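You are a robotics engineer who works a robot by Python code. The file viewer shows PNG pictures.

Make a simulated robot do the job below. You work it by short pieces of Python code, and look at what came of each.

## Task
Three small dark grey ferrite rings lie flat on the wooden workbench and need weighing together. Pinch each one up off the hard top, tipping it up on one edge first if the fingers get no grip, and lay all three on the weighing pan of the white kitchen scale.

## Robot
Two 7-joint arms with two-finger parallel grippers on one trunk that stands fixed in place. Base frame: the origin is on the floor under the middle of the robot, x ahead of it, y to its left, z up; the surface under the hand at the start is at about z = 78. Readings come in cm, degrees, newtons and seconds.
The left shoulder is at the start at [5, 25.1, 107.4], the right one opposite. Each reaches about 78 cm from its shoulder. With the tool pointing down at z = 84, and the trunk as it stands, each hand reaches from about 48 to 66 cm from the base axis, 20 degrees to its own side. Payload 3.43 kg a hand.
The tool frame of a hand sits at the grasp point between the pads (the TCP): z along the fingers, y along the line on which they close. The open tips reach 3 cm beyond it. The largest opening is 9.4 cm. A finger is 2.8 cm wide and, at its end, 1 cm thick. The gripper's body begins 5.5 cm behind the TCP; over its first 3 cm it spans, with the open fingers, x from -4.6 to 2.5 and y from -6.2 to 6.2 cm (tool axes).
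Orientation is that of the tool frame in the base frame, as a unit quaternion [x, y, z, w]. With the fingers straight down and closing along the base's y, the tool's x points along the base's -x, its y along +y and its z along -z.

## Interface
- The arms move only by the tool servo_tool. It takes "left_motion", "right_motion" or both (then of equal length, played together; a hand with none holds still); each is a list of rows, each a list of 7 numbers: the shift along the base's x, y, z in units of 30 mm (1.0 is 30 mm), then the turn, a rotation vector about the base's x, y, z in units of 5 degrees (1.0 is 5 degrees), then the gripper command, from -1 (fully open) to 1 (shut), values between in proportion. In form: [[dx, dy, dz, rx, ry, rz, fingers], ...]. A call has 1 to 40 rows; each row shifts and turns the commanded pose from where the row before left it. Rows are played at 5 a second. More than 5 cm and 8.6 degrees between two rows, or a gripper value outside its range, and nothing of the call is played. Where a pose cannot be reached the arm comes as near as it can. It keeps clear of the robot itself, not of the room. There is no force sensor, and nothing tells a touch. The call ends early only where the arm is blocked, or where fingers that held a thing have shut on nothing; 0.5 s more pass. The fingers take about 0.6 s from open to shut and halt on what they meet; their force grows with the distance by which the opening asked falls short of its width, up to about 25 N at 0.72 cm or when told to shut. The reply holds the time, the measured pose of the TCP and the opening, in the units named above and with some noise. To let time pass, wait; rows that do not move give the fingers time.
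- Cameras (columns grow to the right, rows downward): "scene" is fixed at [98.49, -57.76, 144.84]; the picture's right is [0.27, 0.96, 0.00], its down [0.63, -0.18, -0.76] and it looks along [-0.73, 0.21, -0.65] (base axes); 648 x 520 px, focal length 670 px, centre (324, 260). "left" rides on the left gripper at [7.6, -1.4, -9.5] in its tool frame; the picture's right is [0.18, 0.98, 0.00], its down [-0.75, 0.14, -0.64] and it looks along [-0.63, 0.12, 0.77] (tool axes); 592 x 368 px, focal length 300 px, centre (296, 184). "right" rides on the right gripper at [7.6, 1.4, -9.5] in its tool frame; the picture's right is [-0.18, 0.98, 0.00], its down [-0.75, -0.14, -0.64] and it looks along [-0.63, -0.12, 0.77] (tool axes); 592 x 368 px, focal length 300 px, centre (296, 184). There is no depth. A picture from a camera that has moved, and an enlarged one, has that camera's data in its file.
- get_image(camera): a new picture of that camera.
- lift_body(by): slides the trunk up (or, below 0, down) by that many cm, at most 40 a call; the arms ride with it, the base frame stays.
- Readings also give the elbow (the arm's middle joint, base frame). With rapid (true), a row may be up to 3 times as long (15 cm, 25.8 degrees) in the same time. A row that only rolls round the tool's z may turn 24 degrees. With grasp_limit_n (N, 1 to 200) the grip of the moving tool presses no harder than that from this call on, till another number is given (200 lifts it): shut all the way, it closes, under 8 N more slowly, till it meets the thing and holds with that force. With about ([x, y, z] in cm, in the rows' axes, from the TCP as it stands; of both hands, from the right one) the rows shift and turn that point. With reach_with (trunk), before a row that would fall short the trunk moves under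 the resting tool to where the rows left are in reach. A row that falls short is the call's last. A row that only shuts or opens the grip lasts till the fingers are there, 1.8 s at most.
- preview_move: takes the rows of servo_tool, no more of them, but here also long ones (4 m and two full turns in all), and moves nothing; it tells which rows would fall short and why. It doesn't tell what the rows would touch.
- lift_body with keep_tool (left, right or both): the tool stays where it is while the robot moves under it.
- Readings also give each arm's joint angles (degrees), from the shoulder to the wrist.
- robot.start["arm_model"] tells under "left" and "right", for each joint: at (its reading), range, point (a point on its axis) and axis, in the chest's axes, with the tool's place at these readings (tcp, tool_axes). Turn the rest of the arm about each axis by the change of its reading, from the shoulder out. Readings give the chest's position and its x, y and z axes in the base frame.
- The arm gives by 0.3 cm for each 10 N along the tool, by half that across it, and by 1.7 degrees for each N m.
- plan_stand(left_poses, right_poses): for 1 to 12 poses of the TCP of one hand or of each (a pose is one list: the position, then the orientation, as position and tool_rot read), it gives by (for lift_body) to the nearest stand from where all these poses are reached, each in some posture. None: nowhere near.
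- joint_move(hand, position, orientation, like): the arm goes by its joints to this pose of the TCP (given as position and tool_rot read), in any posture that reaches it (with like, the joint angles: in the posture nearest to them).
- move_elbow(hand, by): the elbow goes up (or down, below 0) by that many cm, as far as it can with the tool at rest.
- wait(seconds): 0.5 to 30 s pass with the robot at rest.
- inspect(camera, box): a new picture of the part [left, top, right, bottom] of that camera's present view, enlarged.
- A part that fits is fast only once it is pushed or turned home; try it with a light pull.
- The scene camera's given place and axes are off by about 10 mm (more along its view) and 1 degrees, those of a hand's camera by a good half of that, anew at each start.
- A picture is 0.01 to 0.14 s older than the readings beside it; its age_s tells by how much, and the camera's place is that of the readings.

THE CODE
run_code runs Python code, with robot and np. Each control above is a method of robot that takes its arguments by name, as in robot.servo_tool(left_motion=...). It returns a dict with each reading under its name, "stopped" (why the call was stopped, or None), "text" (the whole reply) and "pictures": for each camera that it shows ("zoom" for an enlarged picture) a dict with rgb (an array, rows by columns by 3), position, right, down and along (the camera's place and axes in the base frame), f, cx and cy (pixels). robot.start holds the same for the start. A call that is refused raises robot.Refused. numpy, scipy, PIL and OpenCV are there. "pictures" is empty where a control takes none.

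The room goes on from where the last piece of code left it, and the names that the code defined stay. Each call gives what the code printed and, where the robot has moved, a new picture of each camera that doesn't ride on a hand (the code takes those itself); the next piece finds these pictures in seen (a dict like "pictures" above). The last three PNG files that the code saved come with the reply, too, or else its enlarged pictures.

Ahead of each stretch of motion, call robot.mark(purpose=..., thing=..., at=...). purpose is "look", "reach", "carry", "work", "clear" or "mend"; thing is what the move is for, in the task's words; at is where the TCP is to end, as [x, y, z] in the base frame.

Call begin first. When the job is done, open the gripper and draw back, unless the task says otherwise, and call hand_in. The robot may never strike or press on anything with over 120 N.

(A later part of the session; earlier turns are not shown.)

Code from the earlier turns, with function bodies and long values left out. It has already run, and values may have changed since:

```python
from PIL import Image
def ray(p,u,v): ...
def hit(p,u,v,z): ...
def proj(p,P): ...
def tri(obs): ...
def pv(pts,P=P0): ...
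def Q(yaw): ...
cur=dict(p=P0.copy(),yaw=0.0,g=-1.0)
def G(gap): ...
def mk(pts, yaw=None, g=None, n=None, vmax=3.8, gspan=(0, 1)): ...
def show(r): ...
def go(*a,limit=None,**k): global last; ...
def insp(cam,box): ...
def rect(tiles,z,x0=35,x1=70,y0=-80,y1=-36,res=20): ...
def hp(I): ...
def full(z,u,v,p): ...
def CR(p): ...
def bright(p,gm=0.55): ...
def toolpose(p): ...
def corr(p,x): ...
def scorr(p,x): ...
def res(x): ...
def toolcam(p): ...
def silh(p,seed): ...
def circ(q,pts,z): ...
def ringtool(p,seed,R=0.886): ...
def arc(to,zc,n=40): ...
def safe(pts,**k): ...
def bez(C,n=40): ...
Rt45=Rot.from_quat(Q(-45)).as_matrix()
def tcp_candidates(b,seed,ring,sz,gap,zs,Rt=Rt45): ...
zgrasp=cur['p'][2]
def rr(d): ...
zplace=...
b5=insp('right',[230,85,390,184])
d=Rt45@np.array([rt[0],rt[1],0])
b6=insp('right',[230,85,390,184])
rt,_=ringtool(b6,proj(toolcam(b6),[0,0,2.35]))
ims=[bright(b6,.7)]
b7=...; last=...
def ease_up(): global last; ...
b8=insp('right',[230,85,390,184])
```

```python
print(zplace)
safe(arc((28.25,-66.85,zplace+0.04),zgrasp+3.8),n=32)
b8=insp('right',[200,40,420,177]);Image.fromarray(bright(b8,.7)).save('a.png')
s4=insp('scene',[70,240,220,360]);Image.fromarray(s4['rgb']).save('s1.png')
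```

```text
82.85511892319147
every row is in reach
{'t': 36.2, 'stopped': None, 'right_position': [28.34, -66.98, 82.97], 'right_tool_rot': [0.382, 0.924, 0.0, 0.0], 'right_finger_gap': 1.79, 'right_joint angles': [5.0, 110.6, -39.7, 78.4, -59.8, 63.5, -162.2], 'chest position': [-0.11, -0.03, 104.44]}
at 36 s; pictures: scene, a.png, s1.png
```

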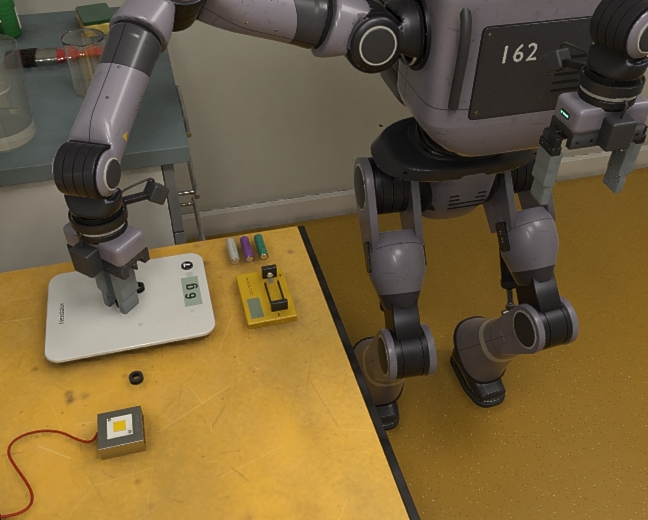

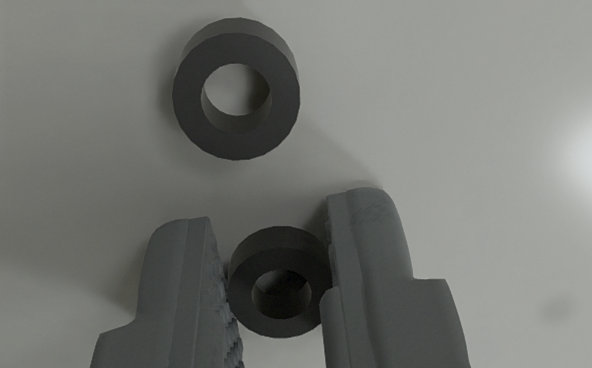

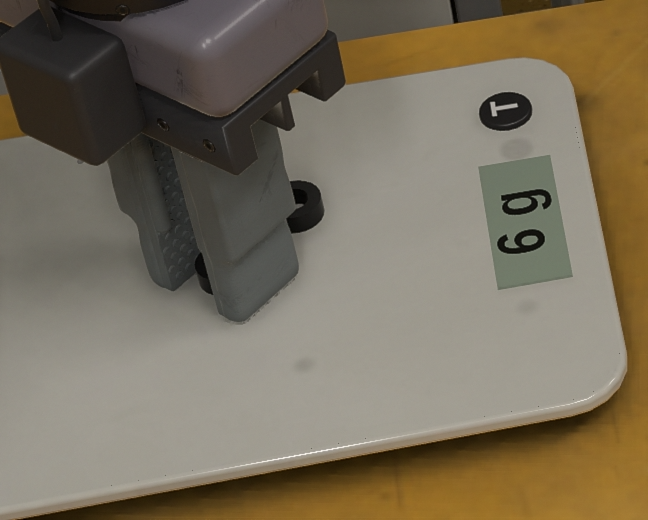

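```python
last=robot.servo_tool(right_motion=[[0,0,-0.14/3,0,0,0,1],[0,0,0,0,0,0,G(3.0)]]);cur['g']=G(3.0);cur['p']=cur['p']+[0,0,-.14];show(last)
b9=insp('right',[200,40,420,177]);ims=[bright(b9,.7)]
if last['right_finger_gap']>2.8:
    robot.mark(purpose='reach',thing='third ferrite ring',at=[40.6,-66.0,80.9])
    safe(arc((40.55,-65.9,82.2),86),n=10)
    b5=insp('right',[230,85,390,184]);ims.append(bright(b5,.7));print(toolpose(b5)[0])
Image.fromarray(np.hstack(ims)).save('a.png')
rt,_=ringtool(b5,proj(toolcam(b5),[0,0,3.6]));print(rt,_)
```

```text
{'t': 37.1, 'stopped': None, 'right_position': [28.35, -66.96, 82.94], 'right_tool_rot': [0.382, 0.924, 0.0, 0.0], 'right_finger_gap': 2.94, 'right_joint angles': [5.0, 110.6, -39.7, 78.4, -59.8, 63.4, -162.2], 'chest position': [-0.11, -0.02, 104.44]}
every row is in reach
{'t': 39.4, 'stopped': None, 'right_position': [40.52, -66.05, 82.19], 'right_tool_rot': [0.382, 0.924, 0.0, 0.0], 'right_finger_gap': 2.94, 'right_joint angles': [-55.4, 116.7, 15.0, 52.6, -49.3, 68.2, -164.0], 'chest position': [-0.1, -0.04, 104.38]}
[ 40.657 -65.994  82.055]
[-0.141 -0.034  3.663] 0.05232021454707251
at 39 s; pictures: scene, a.png
```

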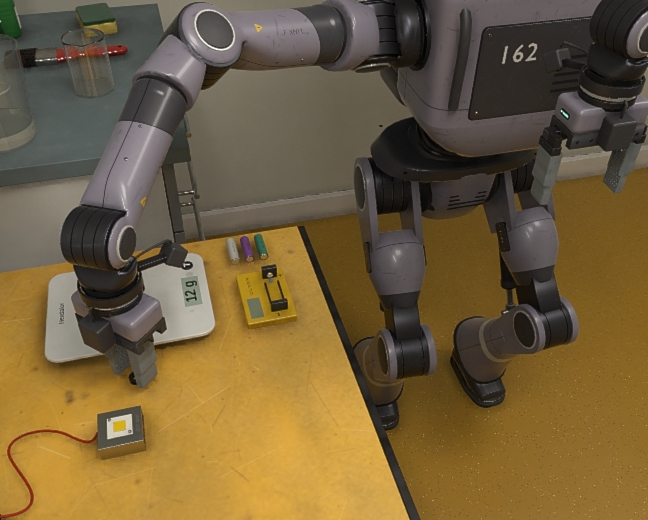

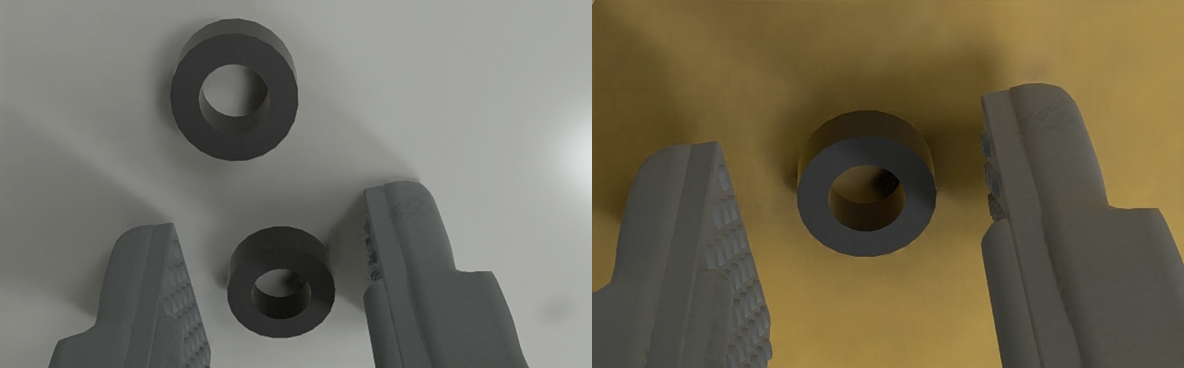

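```python
d=Rt45@np.array([rt[0],rt[1],0])
safe([cur['p']+[d[0],d[1],-1.33]],n=4)
b6=insp('right',[230,85,390,184]);ims=[bright(b6,.7)];Image.fromarray(ims[0]).save('a.png')
rt,_=ringtool(b6,proj(toolcam(b6),[0,0,2.35]));print(rt,_)
if 2.25<rt[2]<2.40 and np.hypot(*rt[:2])<0.3:
    last=robot.servo_tool(right_motion=[[0,0,0,0,0,0,1]],grasp_limit_n=3);cur['g']=1;show(last)
    b7=insp('right',[230,85,390,184]);ims.append(bright(b7,.7))
Image.fromarray(np.hstack(ims)).save('a.png')
```

```text
every row is in reach
{'t': 40.4, 'stopped': None, 'right_position': [40.74, -66.14, 81.07], 'right_tool_rot': [0.382, 0.924, 0.0, 0.0], 'right_finger_gap': 2.94, 'right_joint angles': [-58.7, 117.1, 16.2, 51.3, -47.9, 67.0, -164.9], 'chest position': [-0.14, 0.01, 104.39]}
[ 0.016 -0.034  2.467] 0.005146709750733039
at 40 s; pictures: scene, a.png
```

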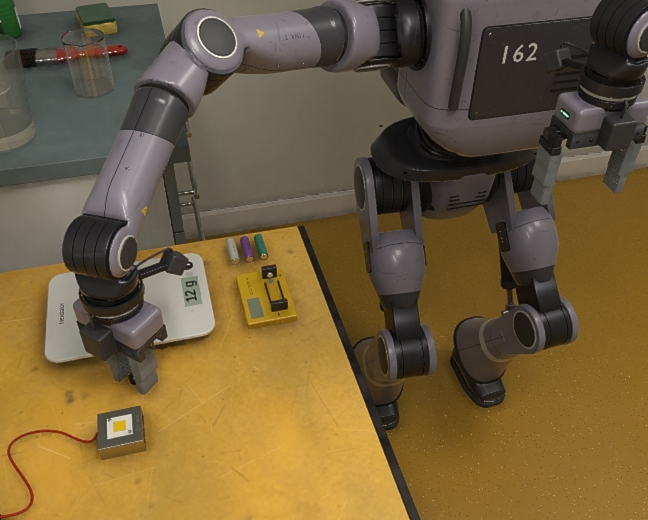

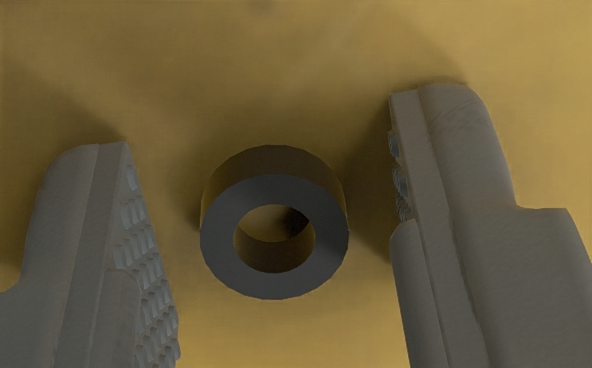

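```python
last=robot.servo_tool(right_motion=[[0,0,-0.18/3,0,0,0,cur['g']],[0,0,0,0,0,0,1]],grasp_limit_n=3);cur['g']=1;cur['p']=cur['p']+[0,0,-.18];show(last)
b7=insp('right',[230,85,390,184]);ims=[bright(b7,.7)]
if 1.45<last['right_finger_gap']<1.85 and last['right_position'][2]<80.98:
    robot.mark(purpose='carry',thing='third ferrite ring',at=[30.7,-69.3,82.8])
    ease_up()
    b8=insp('right',[230,85,390,184]);ims.append(bright(b8,.7))
Image.fromarray(np.hstack(ims)).save('a.png')
```

```text
{'t': 42.8, 'stopped': None, 'right_position': [40.73, -66.17, 81.07], 'right_tool_rot': [0.383, 0.924, 0.0, 0.0], 'right_finger_gap': 1.75, 'right_joint angles': [-58.9, 117.1, 16.3, 51.1, -47.8, 67.0, -164.9], 'chest position': [-0.16, 0.02, 104.38]}
at 43 s; pictures: scene, a.png
```

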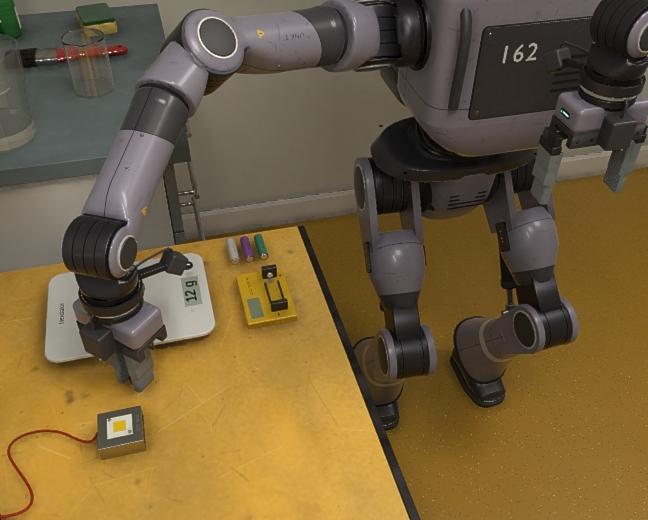

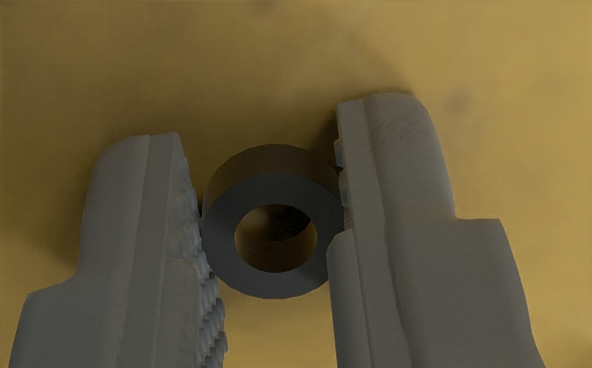

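```python
robot.mark(purpose='carry',thing='third ferrite ring',at=[30.7,-69.3,82.85])
dz=[0.1,0.1,0.1,0.15,0.4,0.45]
last=robot.servo_tool(right_motion=[[0,0,z/3,0,0,0,1] for z in dz]);cur['p']=cur['p']+[0,0,sum(dz)];show(last)
b8=insp('right',[230,85,390,184]);Image.fromarray(np.hstack([bright(b7,.7),bright(b8,.7)])).save('a.png')
rows,_=mk(arc((30.7,-69.3,82.8),85.0),n=18,yaw=-50);print(robot.preview_move(right_motion=rows)['text'])
rows,_=mk(arc((30.7,-69.3,82.8),85.0),n=18);print(robot.preview_move(right_motion=rows)['text'])
print(cur['p']+np.cumsum(np.array(rows)[:,:3]*3,0))
```

```text
{'t': 44.5, 'stopped': None, 'right_position': [40.53, -66.2, 81.9], 'right_tool_rot': [0.383, 0.924, -0.001, -0.002], 'right_finger_gap': 1.76, 'right_joint angles': [-56.9, 117.1, 15.7, 51.3, -48.4, 68.4, -164.7], 'chest position': [-0.11, -0.03, 104.38]}
every row is in reach
every row is in reach
[[ 40.626 -66.024  82.109]
 [ 40.622 -66.025  82.448]
 [ 40.586 -66.037  82.977]
 [ 40.378 -66.105  83.632]
 [ 39.797 -66.297  84.181]
 [ 38.958 -66.574  84.5  ]
 [ 38.001 -66.89   84.681]
 [ 36.98  -67.227  84.784]
 [ 35.93  -67.574  84.831]
 [ 34.878 -67.921  84.835]
 [ 33.853 -68.259  84.798]
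 [ 32.884 -68.579  84.709]
 [ 32.002 -68.87   84.553]
 [ 31.261 -69.115  84.269]
 [ 30.816 -69.262  83.773]
 [ 30.71  -69.297  83.257]
 [ 30.701 -69.3    82.919]
 [ 30.7   -69.3    82.8  ]]
at 44 s; pictures: scene, a.png
```

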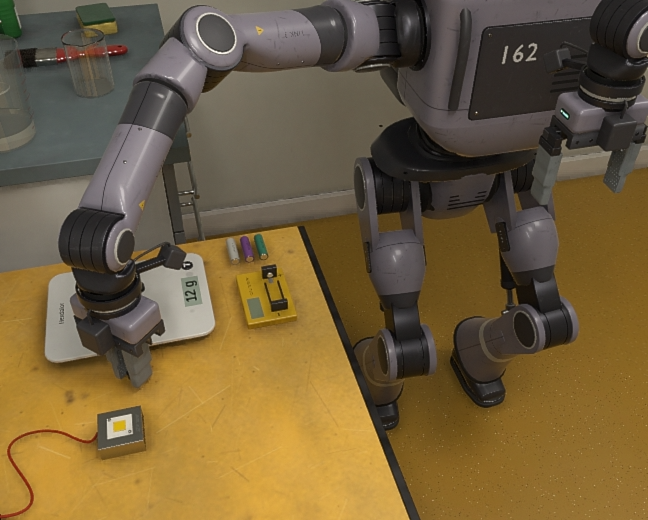

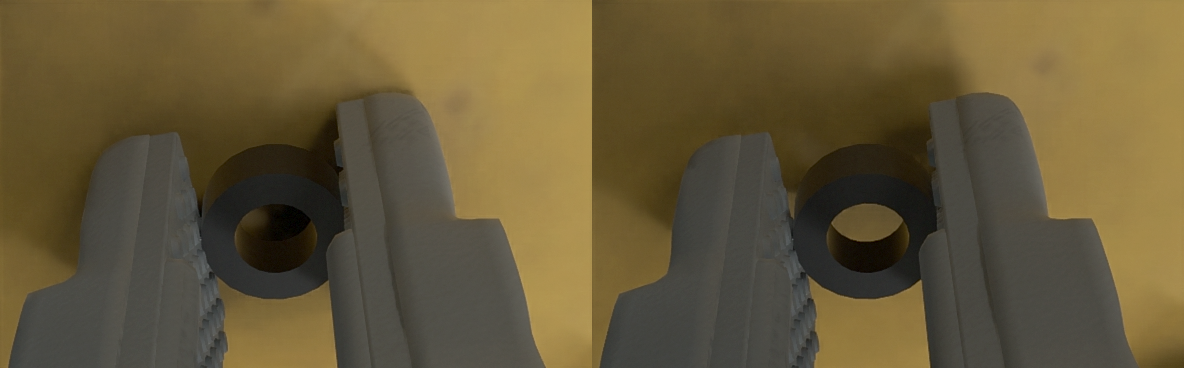

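```python
safe(arc((30.8,-69.3,82.85),85.0),n=16)
b8=insp('right',[200,40,420,177]);Image.fromarray(bright(b8,.7)).save('a.png')
s4=insp('scene',[70,240,220,360]);Image.fromarray(s4['rgb']).save('s1.png')
```

```text
every row is in reach
{'t': 48.1, 'stopped': None, 'right_position': [30.67, -69.58, 82.79], 'right_tool_rot': [0.383, 0.924, 0.001, -0.001], 'right_finger_gap': 1.76, 'right_joint angles': [-6.5, 102.0, -19.0, 65.5, -67.6, 72.7, -164.3], 'chest position': [-0.12, -0.01, 104.39]}
at 48 s; pictures: scene, a.png, s1.png
```

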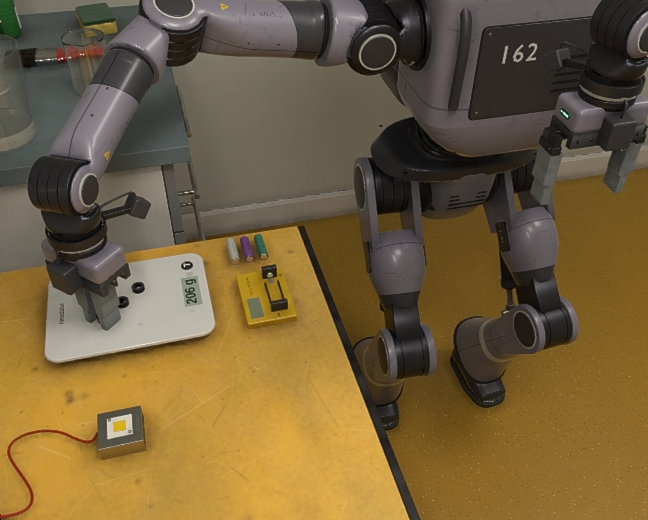

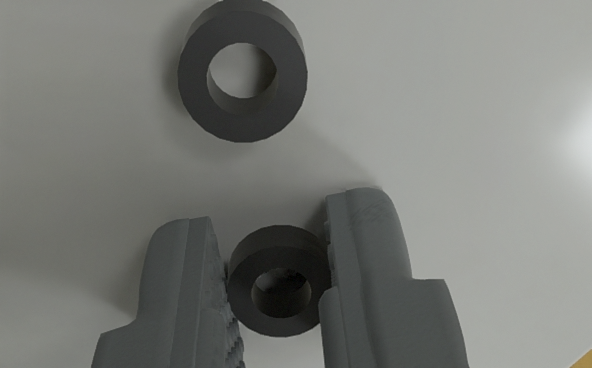

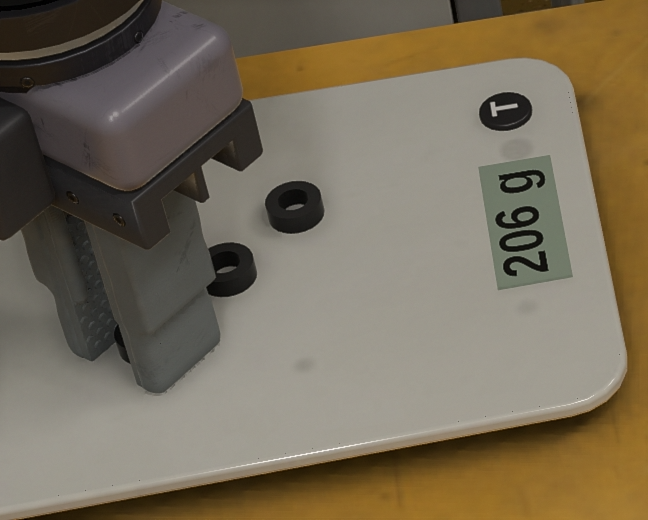

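```python
robot.mark(purpose='clear',thing='third ferrite ring',at=[29,-58,98])
last=robot.servo_tool(right_motion=[[0,0,0,0,0,0,G(3.4)]]);cur['g']=G(3.4);show(last)
if last['right_finger_gap']>2.6:
    safe(bez([(30.8,-69.3,89),(30.8,-69.3,93),(29,-58,98)]),g=-1,n=10,gspan=(.3,1))
s4=insp('scene',[30,235,230,395]);Image.fromarray(s4['rgb']).save('s1.png')
h=robot.get_image(camera='right')['pictures']['right'];Image.fromarray(h['rgb']).resize((1184,736),Image.LANCZOS).save('r.png')
```

```text
{'t': 48.8, 'stopped': None, 'right_position': [30.67, -69.58, 82.79], 'right_tool_rot': [0.383, 0.924, 0.0, 0.0], 'right_finger_gap': 3.48, 'right_joint angles': [-6.4, 102.1, -19.2, 65.6, -67.5, 72.6, -164.3], 'chest position': [-0.12, -0.01, 104.38]}
every row is in reach
{'t': 51.3, 'stopped': None, 'right_position': [29.12, -58.25, 98.1], 'right_tool_rot': [0.384, 0.923, 0.0, -0.003], 'right_finger_gap': 9.39, 'right_joint angles': [17.5, 125.3, -29.3, 93.8, -56.8, 81.4, -148.2], 'chest position': [-0.11, -0.02, 104.38]}
at 51 s; pictures: scene, s1.png, r.png
```

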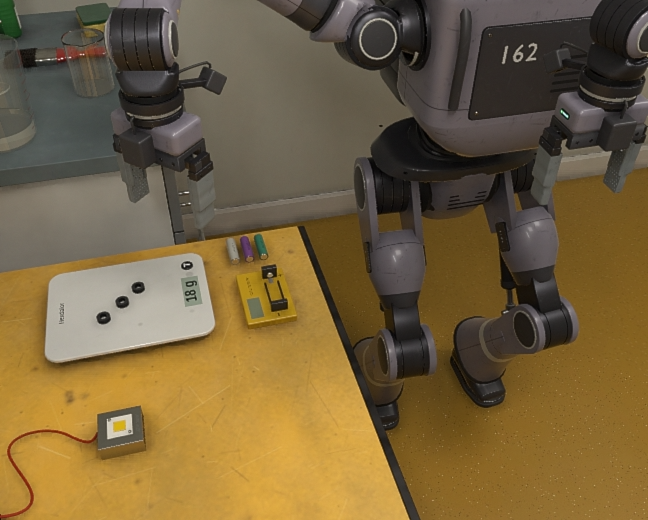

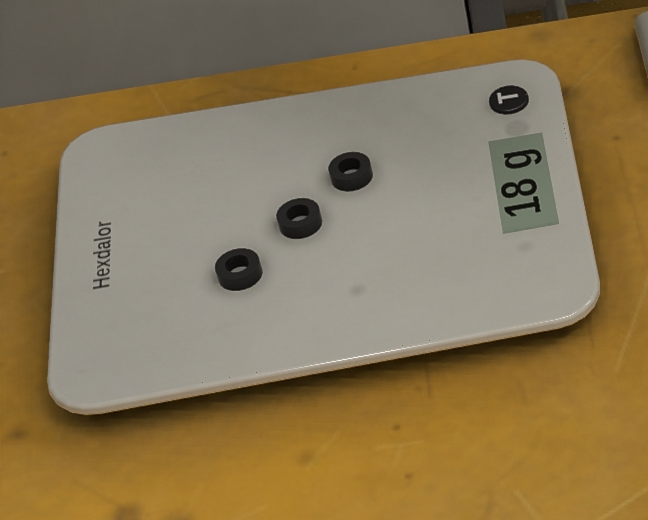

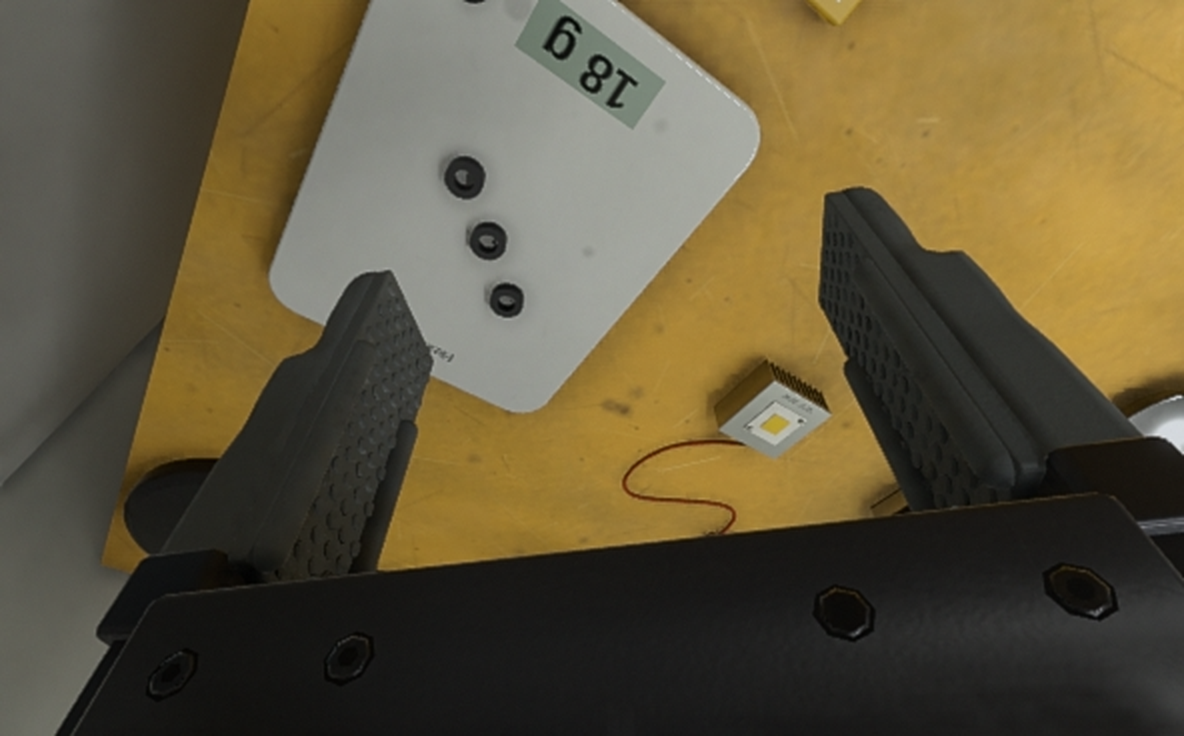

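Request:
hand_in()

```text
Handed in.
```

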